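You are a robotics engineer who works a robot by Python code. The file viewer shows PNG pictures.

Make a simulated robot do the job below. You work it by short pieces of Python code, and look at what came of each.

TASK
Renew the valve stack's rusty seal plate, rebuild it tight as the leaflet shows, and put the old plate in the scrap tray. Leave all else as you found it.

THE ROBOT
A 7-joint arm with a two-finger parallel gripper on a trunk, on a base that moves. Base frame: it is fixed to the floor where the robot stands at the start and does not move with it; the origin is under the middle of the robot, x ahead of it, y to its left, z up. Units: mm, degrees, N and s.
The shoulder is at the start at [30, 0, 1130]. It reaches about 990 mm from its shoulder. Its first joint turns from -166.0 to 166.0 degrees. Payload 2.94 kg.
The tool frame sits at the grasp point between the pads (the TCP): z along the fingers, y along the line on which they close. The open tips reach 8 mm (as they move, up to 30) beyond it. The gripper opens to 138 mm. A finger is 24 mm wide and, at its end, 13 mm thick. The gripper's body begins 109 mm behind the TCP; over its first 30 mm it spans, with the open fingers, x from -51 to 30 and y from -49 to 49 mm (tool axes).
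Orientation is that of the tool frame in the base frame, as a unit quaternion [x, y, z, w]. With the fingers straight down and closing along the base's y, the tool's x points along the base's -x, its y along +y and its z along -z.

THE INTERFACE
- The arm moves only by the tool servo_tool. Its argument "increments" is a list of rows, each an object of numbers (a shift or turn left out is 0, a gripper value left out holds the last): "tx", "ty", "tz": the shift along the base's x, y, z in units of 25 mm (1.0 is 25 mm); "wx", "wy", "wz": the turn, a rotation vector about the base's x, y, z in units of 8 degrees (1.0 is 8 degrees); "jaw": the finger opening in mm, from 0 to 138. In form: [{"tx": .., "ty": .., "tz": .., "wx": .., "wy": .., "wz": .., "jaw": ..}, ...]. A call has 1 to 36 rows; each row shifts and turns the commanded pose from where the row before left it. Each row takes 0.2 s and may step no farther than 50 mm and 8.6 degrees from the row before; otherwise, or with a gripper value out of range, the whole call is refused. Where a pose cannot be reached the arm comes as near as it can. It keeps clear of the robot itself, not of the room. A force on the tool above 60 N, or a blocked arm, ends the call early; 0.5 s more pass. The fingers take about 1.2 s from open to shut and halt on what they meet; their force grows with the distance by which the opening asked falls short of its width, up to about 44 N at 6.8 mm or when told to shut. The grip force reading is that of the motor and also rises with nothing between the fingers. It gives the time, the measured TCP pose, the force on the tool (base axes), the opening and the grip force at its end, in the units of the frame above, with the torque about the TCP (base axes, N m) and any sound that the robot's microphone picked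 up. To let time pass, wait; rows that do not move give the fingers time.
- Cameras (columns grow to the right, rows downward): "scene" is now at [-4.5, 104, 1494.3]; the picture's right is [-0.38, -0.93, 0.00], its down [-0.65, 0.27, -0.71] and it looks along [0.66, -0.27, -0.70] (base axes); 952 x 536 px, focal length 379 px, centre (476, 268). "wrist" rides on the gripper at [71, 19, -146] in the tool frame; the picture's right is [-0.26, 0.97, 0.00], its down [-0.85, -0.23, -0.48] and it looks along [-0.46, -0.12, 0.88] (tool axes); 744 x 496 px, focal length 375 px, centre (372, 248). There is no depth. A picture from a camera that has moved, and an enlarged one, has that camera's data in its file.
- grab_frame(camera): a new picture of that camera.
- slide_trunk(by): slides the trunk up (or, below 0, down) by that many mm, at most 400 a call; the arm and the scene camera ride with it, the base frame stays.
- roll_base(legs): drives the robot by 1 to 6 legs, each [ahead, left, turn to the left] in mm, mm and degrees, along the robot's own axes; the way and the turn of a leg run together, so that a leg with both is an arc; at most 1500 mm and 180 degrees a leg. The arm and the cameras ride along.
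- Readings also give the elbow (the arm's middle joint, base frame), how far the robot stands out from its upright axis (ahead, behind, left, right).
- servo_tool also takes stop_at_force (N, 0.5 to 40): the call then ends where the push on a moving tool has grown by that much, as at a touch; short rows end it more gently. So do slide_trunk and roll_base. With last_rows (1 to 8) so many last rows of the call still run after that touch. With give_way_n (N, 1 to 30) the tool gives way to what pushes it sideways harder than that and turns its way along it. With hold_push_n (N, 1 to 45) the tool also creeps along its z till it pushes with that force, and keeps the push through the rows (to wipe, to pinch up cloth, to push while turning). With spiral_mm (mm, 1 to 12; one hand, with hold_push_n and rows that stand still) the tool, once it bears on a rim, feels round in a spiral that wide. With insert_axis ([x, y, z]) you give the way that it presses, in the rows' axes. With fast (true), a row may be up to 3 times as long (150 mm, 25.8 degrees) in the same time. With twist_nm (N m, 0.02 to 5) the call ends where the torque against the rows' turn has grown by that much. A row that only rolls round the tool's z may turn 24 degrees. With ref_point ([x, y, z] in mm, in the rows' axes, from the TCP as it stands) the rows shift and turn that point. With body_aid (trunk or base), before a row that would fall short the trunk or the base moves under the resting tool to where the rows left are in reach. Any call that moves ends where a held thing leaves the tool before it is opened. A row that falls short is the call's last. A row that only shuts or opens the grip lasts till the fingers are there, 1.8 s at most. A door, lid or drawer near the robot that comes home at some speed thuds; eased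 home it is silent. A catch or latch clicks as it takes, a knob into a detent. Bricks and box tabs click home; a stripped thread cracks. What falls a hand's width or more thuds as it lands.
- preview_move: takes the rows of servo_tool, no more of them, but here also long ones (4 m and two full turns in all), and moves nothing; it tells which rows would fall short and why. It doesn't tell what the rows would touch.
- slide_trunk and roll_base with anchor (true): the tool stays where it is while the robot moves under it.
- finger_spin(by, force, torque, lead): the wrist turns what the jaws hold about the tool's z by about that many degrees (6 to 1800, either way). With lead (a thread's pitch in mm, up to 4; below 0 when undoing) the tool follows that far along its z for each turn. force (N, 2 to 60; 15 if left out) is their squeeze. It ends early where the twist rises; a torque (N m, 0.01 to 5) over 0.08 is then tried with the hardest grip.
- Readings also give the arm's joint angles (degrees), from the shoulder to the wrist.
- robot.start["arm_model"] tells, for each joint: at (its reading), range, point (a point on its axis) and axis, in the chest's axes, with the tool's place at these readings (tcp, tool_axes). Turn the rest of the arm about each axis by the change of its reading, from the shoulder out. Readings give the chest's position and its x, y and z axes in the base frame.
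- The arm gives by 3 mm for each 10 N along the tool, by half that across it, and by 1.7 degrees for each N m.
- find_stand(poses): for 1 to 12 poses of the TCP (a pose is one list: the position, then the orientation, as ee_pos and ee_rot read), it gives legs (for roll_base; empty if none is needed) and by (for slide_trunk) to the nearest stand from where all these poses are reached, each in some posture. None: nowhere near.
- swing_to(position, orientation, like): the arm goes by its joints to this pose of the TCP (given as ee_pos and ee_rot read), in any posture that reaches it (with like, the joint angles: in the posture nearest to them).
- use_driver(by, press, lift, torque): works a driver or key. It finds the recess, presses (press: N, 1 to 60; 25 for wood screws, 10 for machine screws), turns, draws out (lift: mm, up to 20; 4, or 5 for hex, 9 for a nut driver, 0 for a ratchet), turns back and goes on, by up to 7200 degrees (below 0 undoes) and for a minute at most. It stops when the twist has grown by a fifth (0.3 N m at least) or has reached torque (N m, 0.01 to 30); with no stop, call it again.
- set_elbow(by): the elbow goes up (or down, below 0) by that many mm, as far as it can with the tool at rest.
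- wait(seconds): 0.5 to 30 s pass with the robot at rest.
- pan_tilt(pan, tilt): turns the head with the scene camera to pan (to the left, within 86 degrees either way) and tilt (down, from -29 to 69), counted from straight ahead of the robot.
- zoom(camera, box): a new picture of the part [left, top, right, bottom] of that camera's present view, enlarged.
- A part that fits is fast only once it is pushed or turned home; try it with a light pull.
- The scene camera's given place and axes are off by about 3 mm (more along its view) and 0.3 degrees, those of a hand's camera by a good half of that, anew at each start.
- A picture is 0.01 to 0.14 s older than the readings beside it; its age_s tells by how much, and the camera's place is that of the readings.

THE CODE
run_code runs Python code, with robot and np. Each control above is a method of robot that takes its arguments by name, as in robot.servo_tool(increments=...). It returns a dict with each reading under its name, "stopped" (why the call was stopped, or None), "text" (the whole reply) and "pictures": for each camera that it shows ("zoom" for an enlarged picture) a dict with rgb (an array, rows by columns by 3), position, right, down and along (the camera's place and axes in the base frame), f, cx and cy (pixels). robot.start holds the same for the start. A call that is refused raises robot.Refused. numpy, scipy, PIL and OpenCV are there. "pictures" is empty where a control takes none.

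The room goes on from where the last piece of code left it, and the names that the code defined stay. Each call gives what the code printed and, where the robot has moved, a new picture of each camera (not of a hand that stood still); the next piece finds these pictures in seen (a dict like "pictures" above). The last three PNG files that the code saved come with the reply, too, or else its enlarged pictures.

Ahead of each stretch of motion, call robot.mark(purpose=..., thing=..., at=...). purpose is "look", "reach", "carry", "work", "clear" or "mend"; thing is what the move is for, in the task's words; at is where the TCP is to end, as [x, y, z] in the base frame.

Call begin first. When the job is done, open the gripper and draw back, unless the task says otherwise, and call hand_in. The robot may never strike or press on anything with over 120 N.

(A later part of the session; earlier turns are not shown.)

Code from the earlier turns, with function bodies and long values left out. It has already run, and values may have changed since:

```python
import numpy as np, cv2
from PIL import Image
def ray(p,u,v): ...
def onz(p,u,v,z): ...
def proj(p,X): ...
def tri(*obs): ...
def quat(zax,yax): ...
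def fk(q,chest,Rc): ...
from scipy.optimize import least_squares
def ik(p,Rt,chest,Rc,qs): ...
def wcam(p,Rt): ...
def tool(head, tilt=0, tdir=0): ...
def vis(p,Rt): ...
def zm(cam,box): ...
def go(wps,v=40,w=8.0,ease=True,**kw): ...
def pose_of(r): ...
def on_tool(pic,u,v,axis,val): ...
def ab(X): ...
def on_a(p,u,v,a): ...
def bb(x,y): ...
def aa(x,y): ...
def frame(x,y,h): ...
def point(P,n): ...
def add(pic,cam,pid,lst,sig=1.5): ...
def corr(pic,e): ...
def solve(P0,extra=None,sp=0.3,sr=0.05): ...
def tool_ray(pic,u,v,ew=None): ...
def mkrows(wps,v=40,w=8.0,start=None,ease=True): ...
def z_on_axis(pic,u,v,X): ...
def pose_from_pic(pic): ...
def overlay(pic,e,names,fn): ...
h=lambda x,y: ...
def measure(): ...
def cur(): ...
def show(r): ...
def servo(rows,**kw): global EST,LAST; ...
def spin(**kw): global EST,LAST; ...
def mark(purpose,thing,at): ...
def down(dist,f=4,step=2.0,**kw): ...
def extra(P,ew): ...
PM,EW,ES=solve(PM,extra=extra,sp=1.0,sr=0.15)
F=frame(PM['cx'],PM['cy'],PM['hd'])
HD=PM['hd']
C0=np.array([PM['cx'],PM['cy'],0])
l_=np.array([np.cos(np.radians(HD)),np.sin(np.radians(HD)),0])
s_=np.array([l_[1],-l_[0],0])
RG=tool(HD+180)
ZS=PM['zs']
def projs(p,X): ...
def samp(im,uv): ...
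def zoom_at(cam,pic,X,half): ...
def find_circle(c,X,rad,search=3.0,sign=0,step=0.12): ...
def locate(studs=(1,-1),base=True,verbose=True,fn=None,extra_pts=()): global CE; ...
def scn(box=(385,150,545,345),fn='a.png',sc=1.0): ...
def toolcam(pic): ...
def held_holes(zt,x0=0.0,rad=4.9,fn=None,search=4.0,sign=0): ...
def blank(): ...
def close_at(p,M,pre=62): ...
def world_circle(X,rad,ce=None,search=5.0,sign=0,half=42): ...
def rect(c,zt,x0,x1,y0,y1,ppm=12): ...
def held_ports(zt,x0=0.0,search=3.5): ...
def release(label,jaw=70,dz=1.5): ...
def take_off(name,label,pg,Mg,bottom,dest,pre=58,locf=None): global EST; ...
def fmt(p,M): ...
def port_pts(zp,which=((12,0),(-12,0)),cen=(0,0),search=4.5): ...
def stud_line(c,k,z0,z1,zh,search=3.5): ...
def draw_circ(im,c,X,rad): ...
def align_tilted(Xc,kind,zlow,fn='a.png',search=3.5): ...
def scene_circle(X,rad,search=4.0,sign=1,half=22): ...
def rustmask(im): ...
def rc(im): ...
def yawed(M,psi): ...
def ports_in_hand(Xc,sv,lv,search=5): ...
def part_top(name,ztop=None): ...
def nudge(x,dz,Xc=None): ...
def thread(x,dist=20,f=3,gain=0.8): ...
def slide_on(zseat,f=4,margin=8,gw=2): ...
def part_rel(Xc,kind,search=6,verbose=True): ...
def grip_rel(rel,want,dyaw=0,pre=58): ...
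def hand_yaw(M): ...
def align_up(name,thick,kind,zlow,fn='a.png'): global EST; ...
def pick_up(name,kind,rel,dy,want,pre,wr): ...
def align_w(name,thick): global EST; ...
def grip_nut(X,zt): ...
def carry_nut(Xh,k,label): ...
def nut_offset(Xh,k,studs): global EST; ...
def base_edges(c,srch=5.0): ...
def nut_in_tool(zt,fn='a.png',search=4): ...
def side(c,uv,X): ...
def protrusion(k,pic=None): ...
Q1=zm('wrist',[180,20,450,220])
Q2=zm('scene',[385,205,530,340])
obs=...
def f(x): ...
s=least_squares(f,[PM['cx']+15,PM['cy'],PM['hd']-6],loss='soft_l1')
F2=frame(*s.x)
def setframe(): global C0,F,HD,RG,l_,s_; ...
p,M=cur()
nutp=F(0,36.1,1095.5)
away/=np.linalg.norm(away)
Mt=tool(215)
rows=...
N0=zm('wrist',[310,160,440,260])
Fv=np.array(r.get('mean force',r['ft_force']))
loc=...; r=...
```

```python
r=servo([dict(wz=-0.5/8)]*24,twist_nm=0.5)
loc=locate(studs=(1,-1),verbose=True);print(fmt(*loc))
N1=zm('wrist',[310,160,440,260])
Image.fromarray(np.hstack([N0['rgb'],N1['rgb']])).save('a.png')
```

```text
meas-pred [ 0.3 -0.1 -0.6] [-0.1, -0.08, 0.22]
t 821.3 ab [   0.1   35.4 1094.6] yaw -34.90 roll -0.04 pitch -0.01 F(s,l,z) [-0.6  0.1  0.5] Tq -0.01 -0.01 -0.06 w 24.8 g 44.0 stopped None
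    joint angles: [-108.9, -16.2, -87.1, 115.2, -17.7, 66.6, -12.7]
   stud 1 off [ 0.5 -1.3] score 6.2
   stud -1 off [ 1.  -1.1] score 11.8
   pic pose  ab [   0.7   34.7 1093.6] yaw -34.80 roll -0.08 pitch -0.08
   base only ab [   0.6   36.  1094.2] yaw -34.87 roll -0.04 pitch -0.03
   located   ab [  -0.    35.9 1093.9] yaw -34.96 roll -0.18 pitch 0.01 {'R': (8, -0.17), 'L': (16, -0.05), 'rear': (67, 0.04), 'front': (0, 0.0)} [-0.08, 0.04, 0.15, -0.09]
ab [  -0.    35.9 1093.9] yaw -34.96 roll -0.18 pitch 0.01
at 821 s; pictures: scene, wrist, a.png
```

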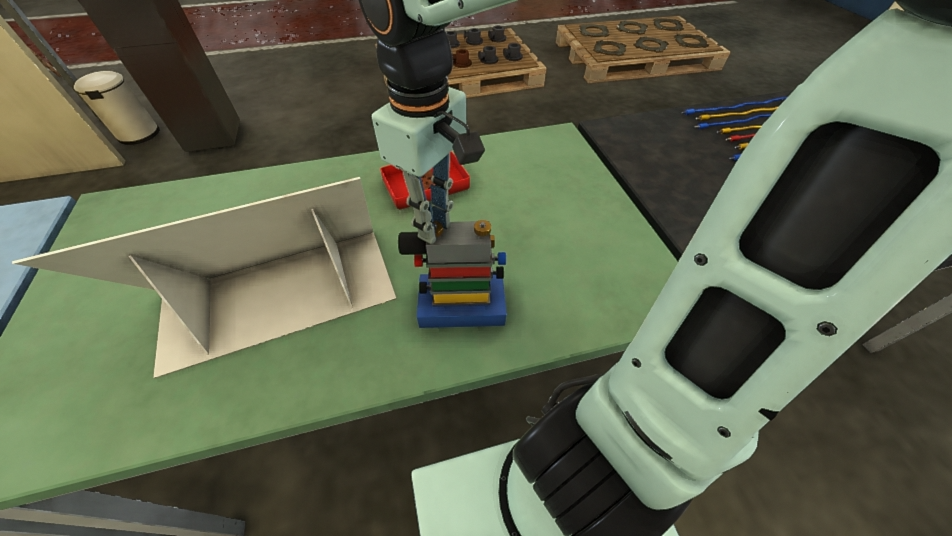

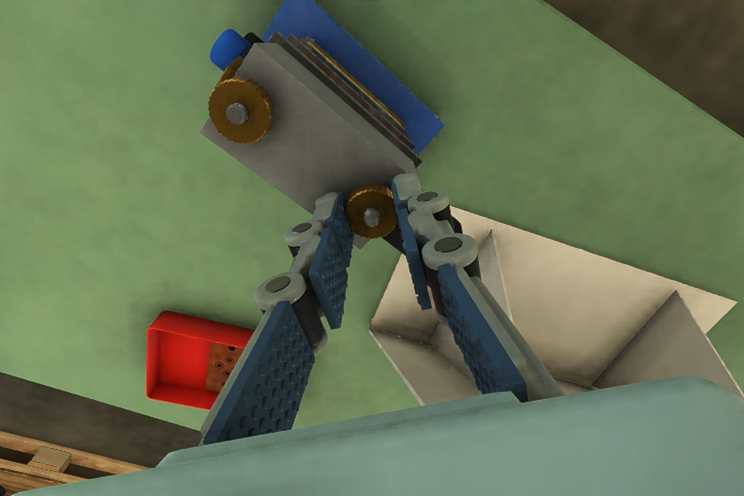

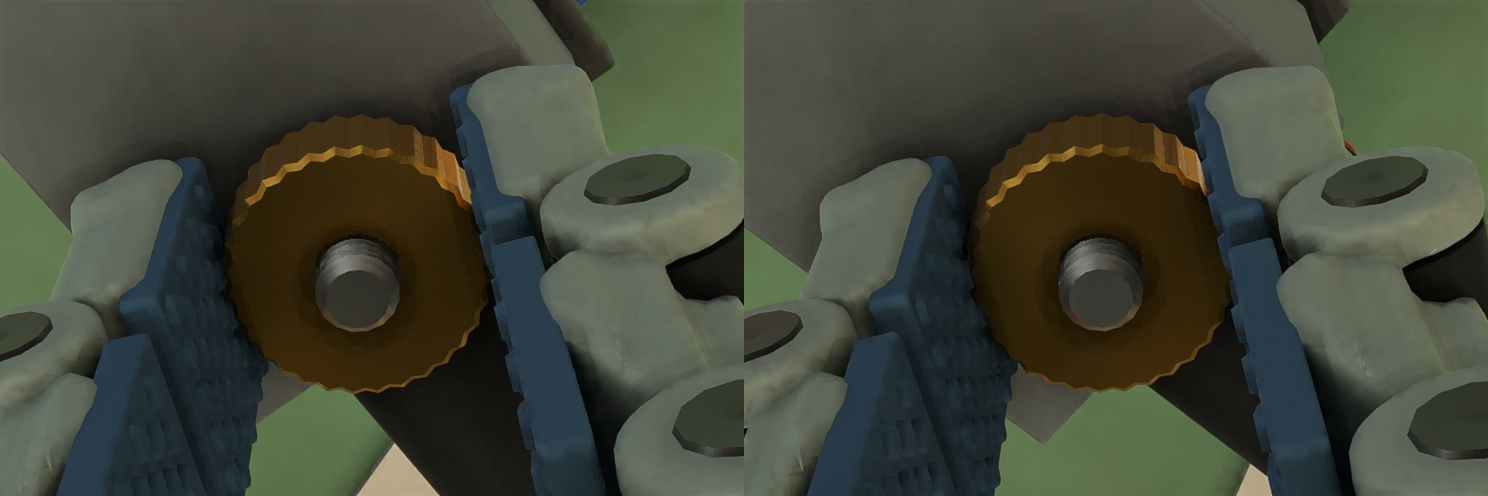

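```python
r=servo([dict(wz=-1.0/8)]*3+[dict(wz=-0.5/8)]*22,twist_nm=0.72)
loc=locate(studs=(1,-1),verbose=True);print(fmt(*loc))
N2=zm('wrist',[310,160,440,260])
Image.fromarray(np.hstack([N1['rgb'],N2['rgb']])).save('a.png')
```

```text
t 828.3 ab [  -0.4   35.6 1094.7] yaw -44.16 roll -0.01 pitch 0.09 F(s,l,z) [-0.   1.3  0.5] Tq 0.13 0.02 0.12 w 24.2 g 44.1 stopped stopped in row 19: the torque grew by the amount asked; the commanded pose is now the measured one
    joint angles: [-108.2, -13.4, -88.4, 115.2, -14.7, 65.7, -6.4]
    stopped in row 19: the torque grew by the amount asked; the commanded pose is now the measured one
   stud 1 off [ 0.1 -0.8] score 6.5
   stud -1 off [-2.2  1.6] score 4.8
   pic pose  ab [  -0.2   35.  1094.1] yaw -44.18 roll -0.06 pitch 0.03
   base only ab [  -0.3   36.2 1094.2] yaw -44.19 roll -0.03 pitch 0.08
   located   ab [  -0.3   35.7 1094.5] yaw -43.61 roll 0.16 pitch 0.27 {'R': (17, 0.1), 'L': (17, 0.01), 'rear': (0, 0.0), 'front': (0, 0.0)} [0.13, -0.1, -0.08, 2.82]
ab [  -0.3   35.7 1094.5] yaw -43.61 roll 0.16 pitch 0.27
at 828 s; pictures: scene, wrist, a.png
```

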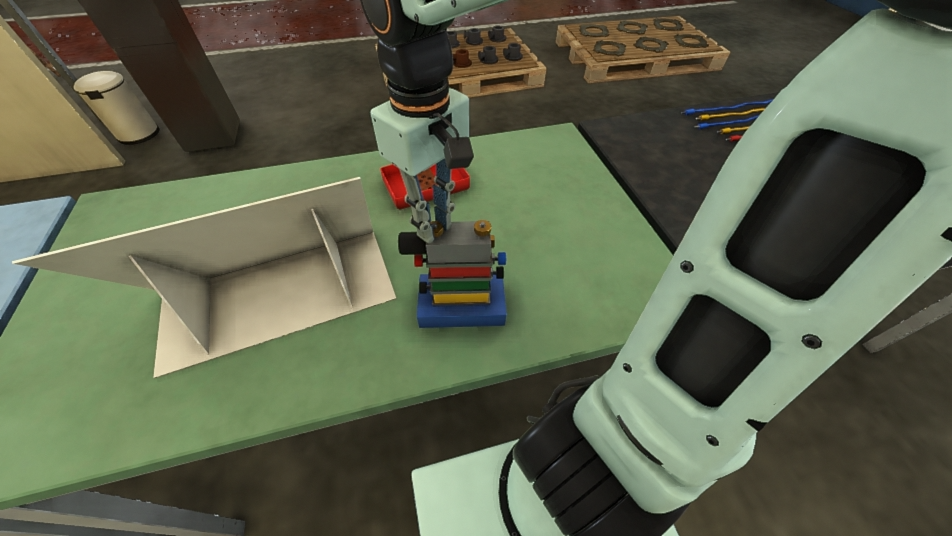

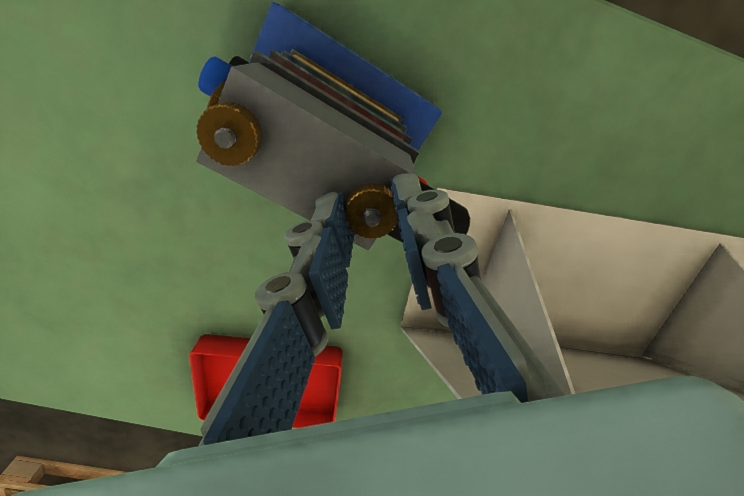

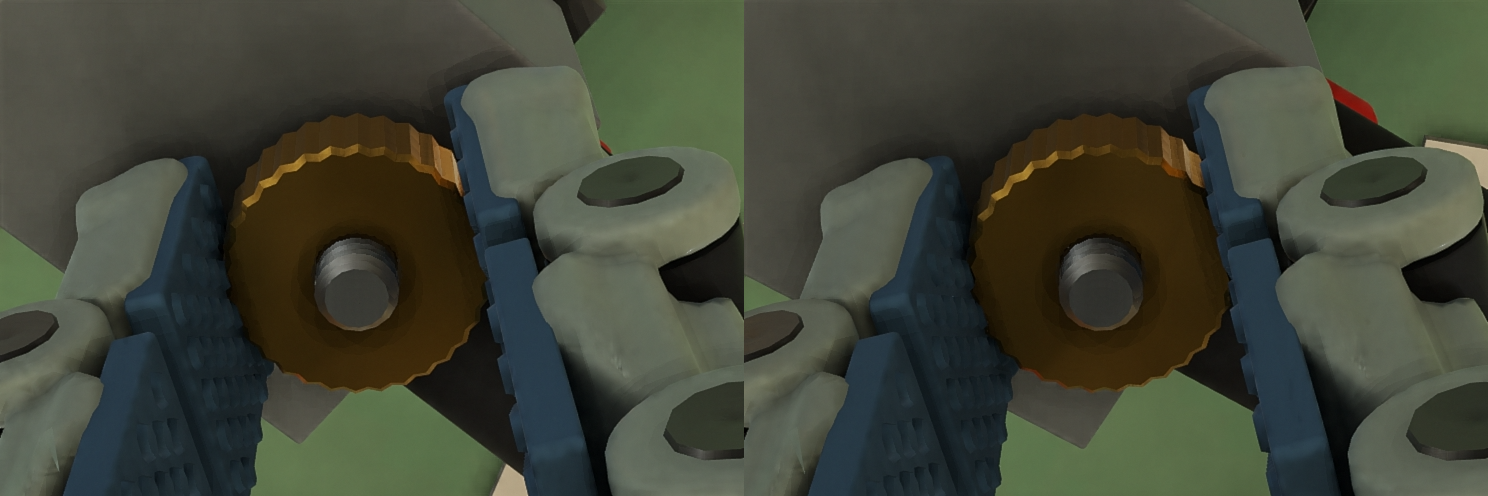

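```python
print(cur())
print(F(0,36,1094.5), F(-90,-30,1190))
```

```text
(array([ 638.9,   21.7, 1094.7]), array([[-1. , -0.2,  0. ],
       [-0.2,  1. ,  0. ],
       [-0. , -0. , -1. ]]))
[ 639.4   21.8 1094.5] [ 528.    15.9 1190. ]
at 828 s; pictures: none, as the robot has not moved
```

```python
p,M=cur()
end=F(-100,-10,1200)
mark('clear','left thumb nut',end)
r=servo([dict(jaw=44)])
print(r['stopped'])
if not r['stopped']:
    p,M=cur()
    r=go([(p+np.array([0,0,50]),None,44,25),(end,None,70,35)])
    print(r['text'])
```

```text
meas-pred [-0.  0. -0.] [0.01, 0.0, 0.0]
t 829.1 ab [  -0.4   35.6 1094.7] yaw -44.16 roll -0.01 pitch 0.10 F(s,l,z) [0.  0.4 0.2] Tq -0.02 0.01 -0.03 w 44.3 g 0.1 stopped None
    joint angles: [-108.2, -13.4, -88.4, 115.2, -14.7, 65.7, -6.4]
None
   meas-pred [ 0.7 -1.1  0.8] [0.12, -0.3, -0.02]
t 831.0 ab [ -99.7  -10.6 1200.4] yaw -44.17 roll -0.08 pitch 0.16 F(s,l,z) [-0.3 -0.4 -0.2] Tq -0.01 0.04 -0.02 w 68.9 g 0.0 stopped None
    joint angles: [-77.2, -33.2, -40.8, 117.2, -21.1, 88.9, 9.3]
clock: 831.0
ee_pos: [531.5, 37.3, 1200.7]
ee_rot: [-0.11, 0.994, -0.001, 0.004]
ft_force: [-0.5, -0.2, -0.2]
torque: [0.02, 0.04, -0.02]
width: 68.9
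grip_force: 0.0
joint angles: [-77.2, -33.2, -40.8, 117.2, -21.1, 88.9, 9.3]
elbow: [199.8, -82.9, 1445.3]
joints allow a turn about the tool's z of: [190.0, -220.0]
trunk travel left (down, up): [-351.0, 103.0]
robot x, y, heading: [247.1, 89.5, -19.7]
stands out: [335.0, 283.0, 283.0, 283.0]
chest position: [246.0, 88.5, 1129.5]
chest axes: [[0.941, -0.3384, 0.0], [0.3384, 0.941, -0.0001], [0.0, 0.0001, 1.0]]
head pan, tilt: [-15.0, 52.1]
at 831 s; pictures: scene, wrist
```

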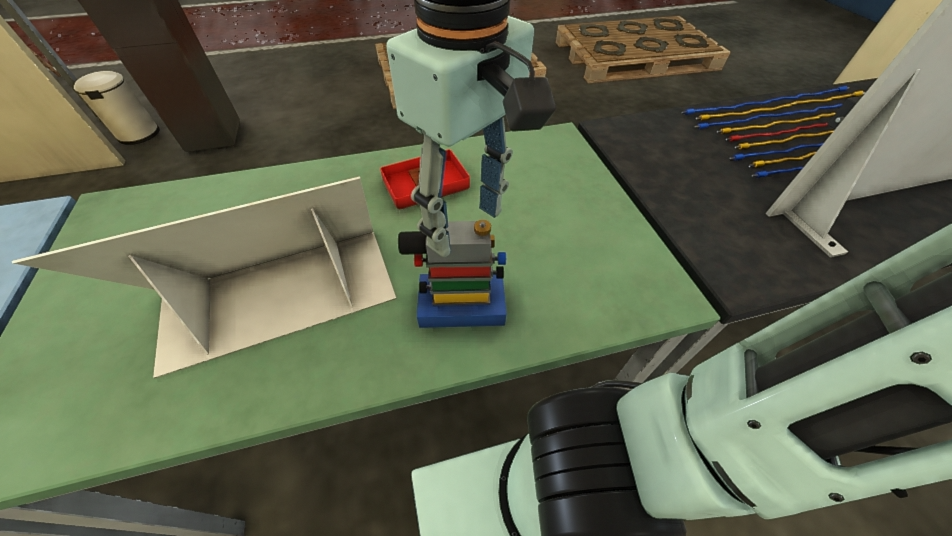

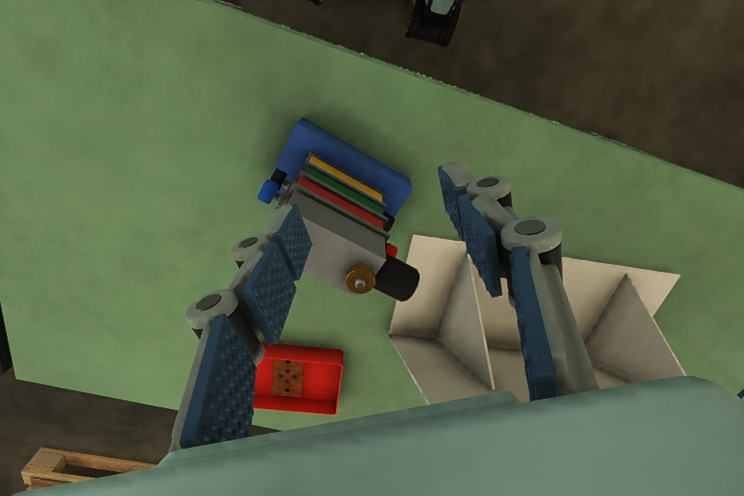

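```python
a=robot.zoom(camera='scene',box=[385,200,535,340])
b=robot.zoom(camera='wrist',box=[240,105,440,315])
c=robot.zoom(camera='wrist',box=[235,325,365,430])
from PIL import Image
for n,x in (('fa',a),('fb',b),('fc',c)):
    Image.fromarray(x['pictures']['zoom']['rgb']).save(n+'.png')
```

```text
at 831 s; pictures: fa.png, fb.png, fc.png
```

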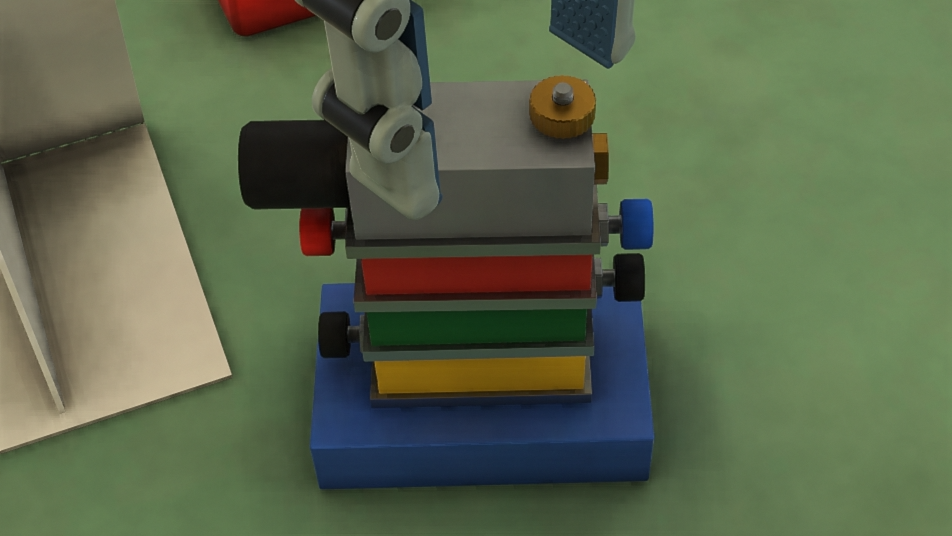

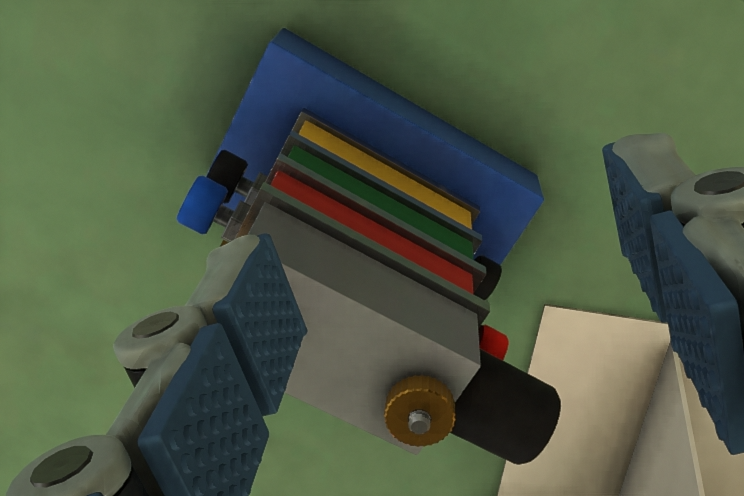

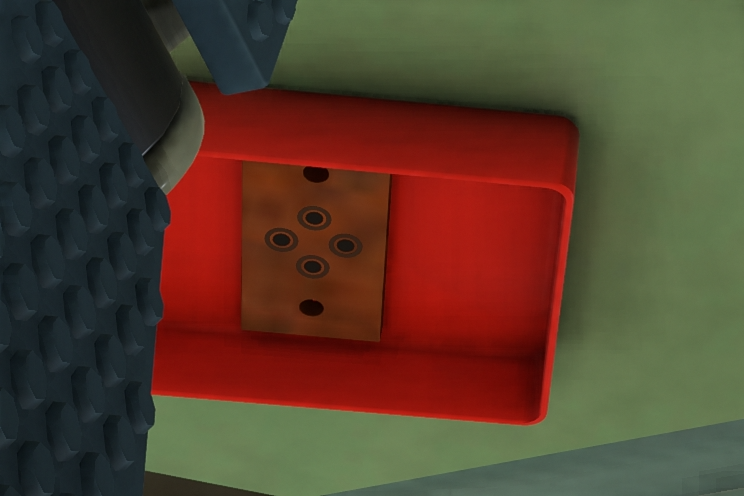

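Request:
hand_in()

```text
Handed in.
```

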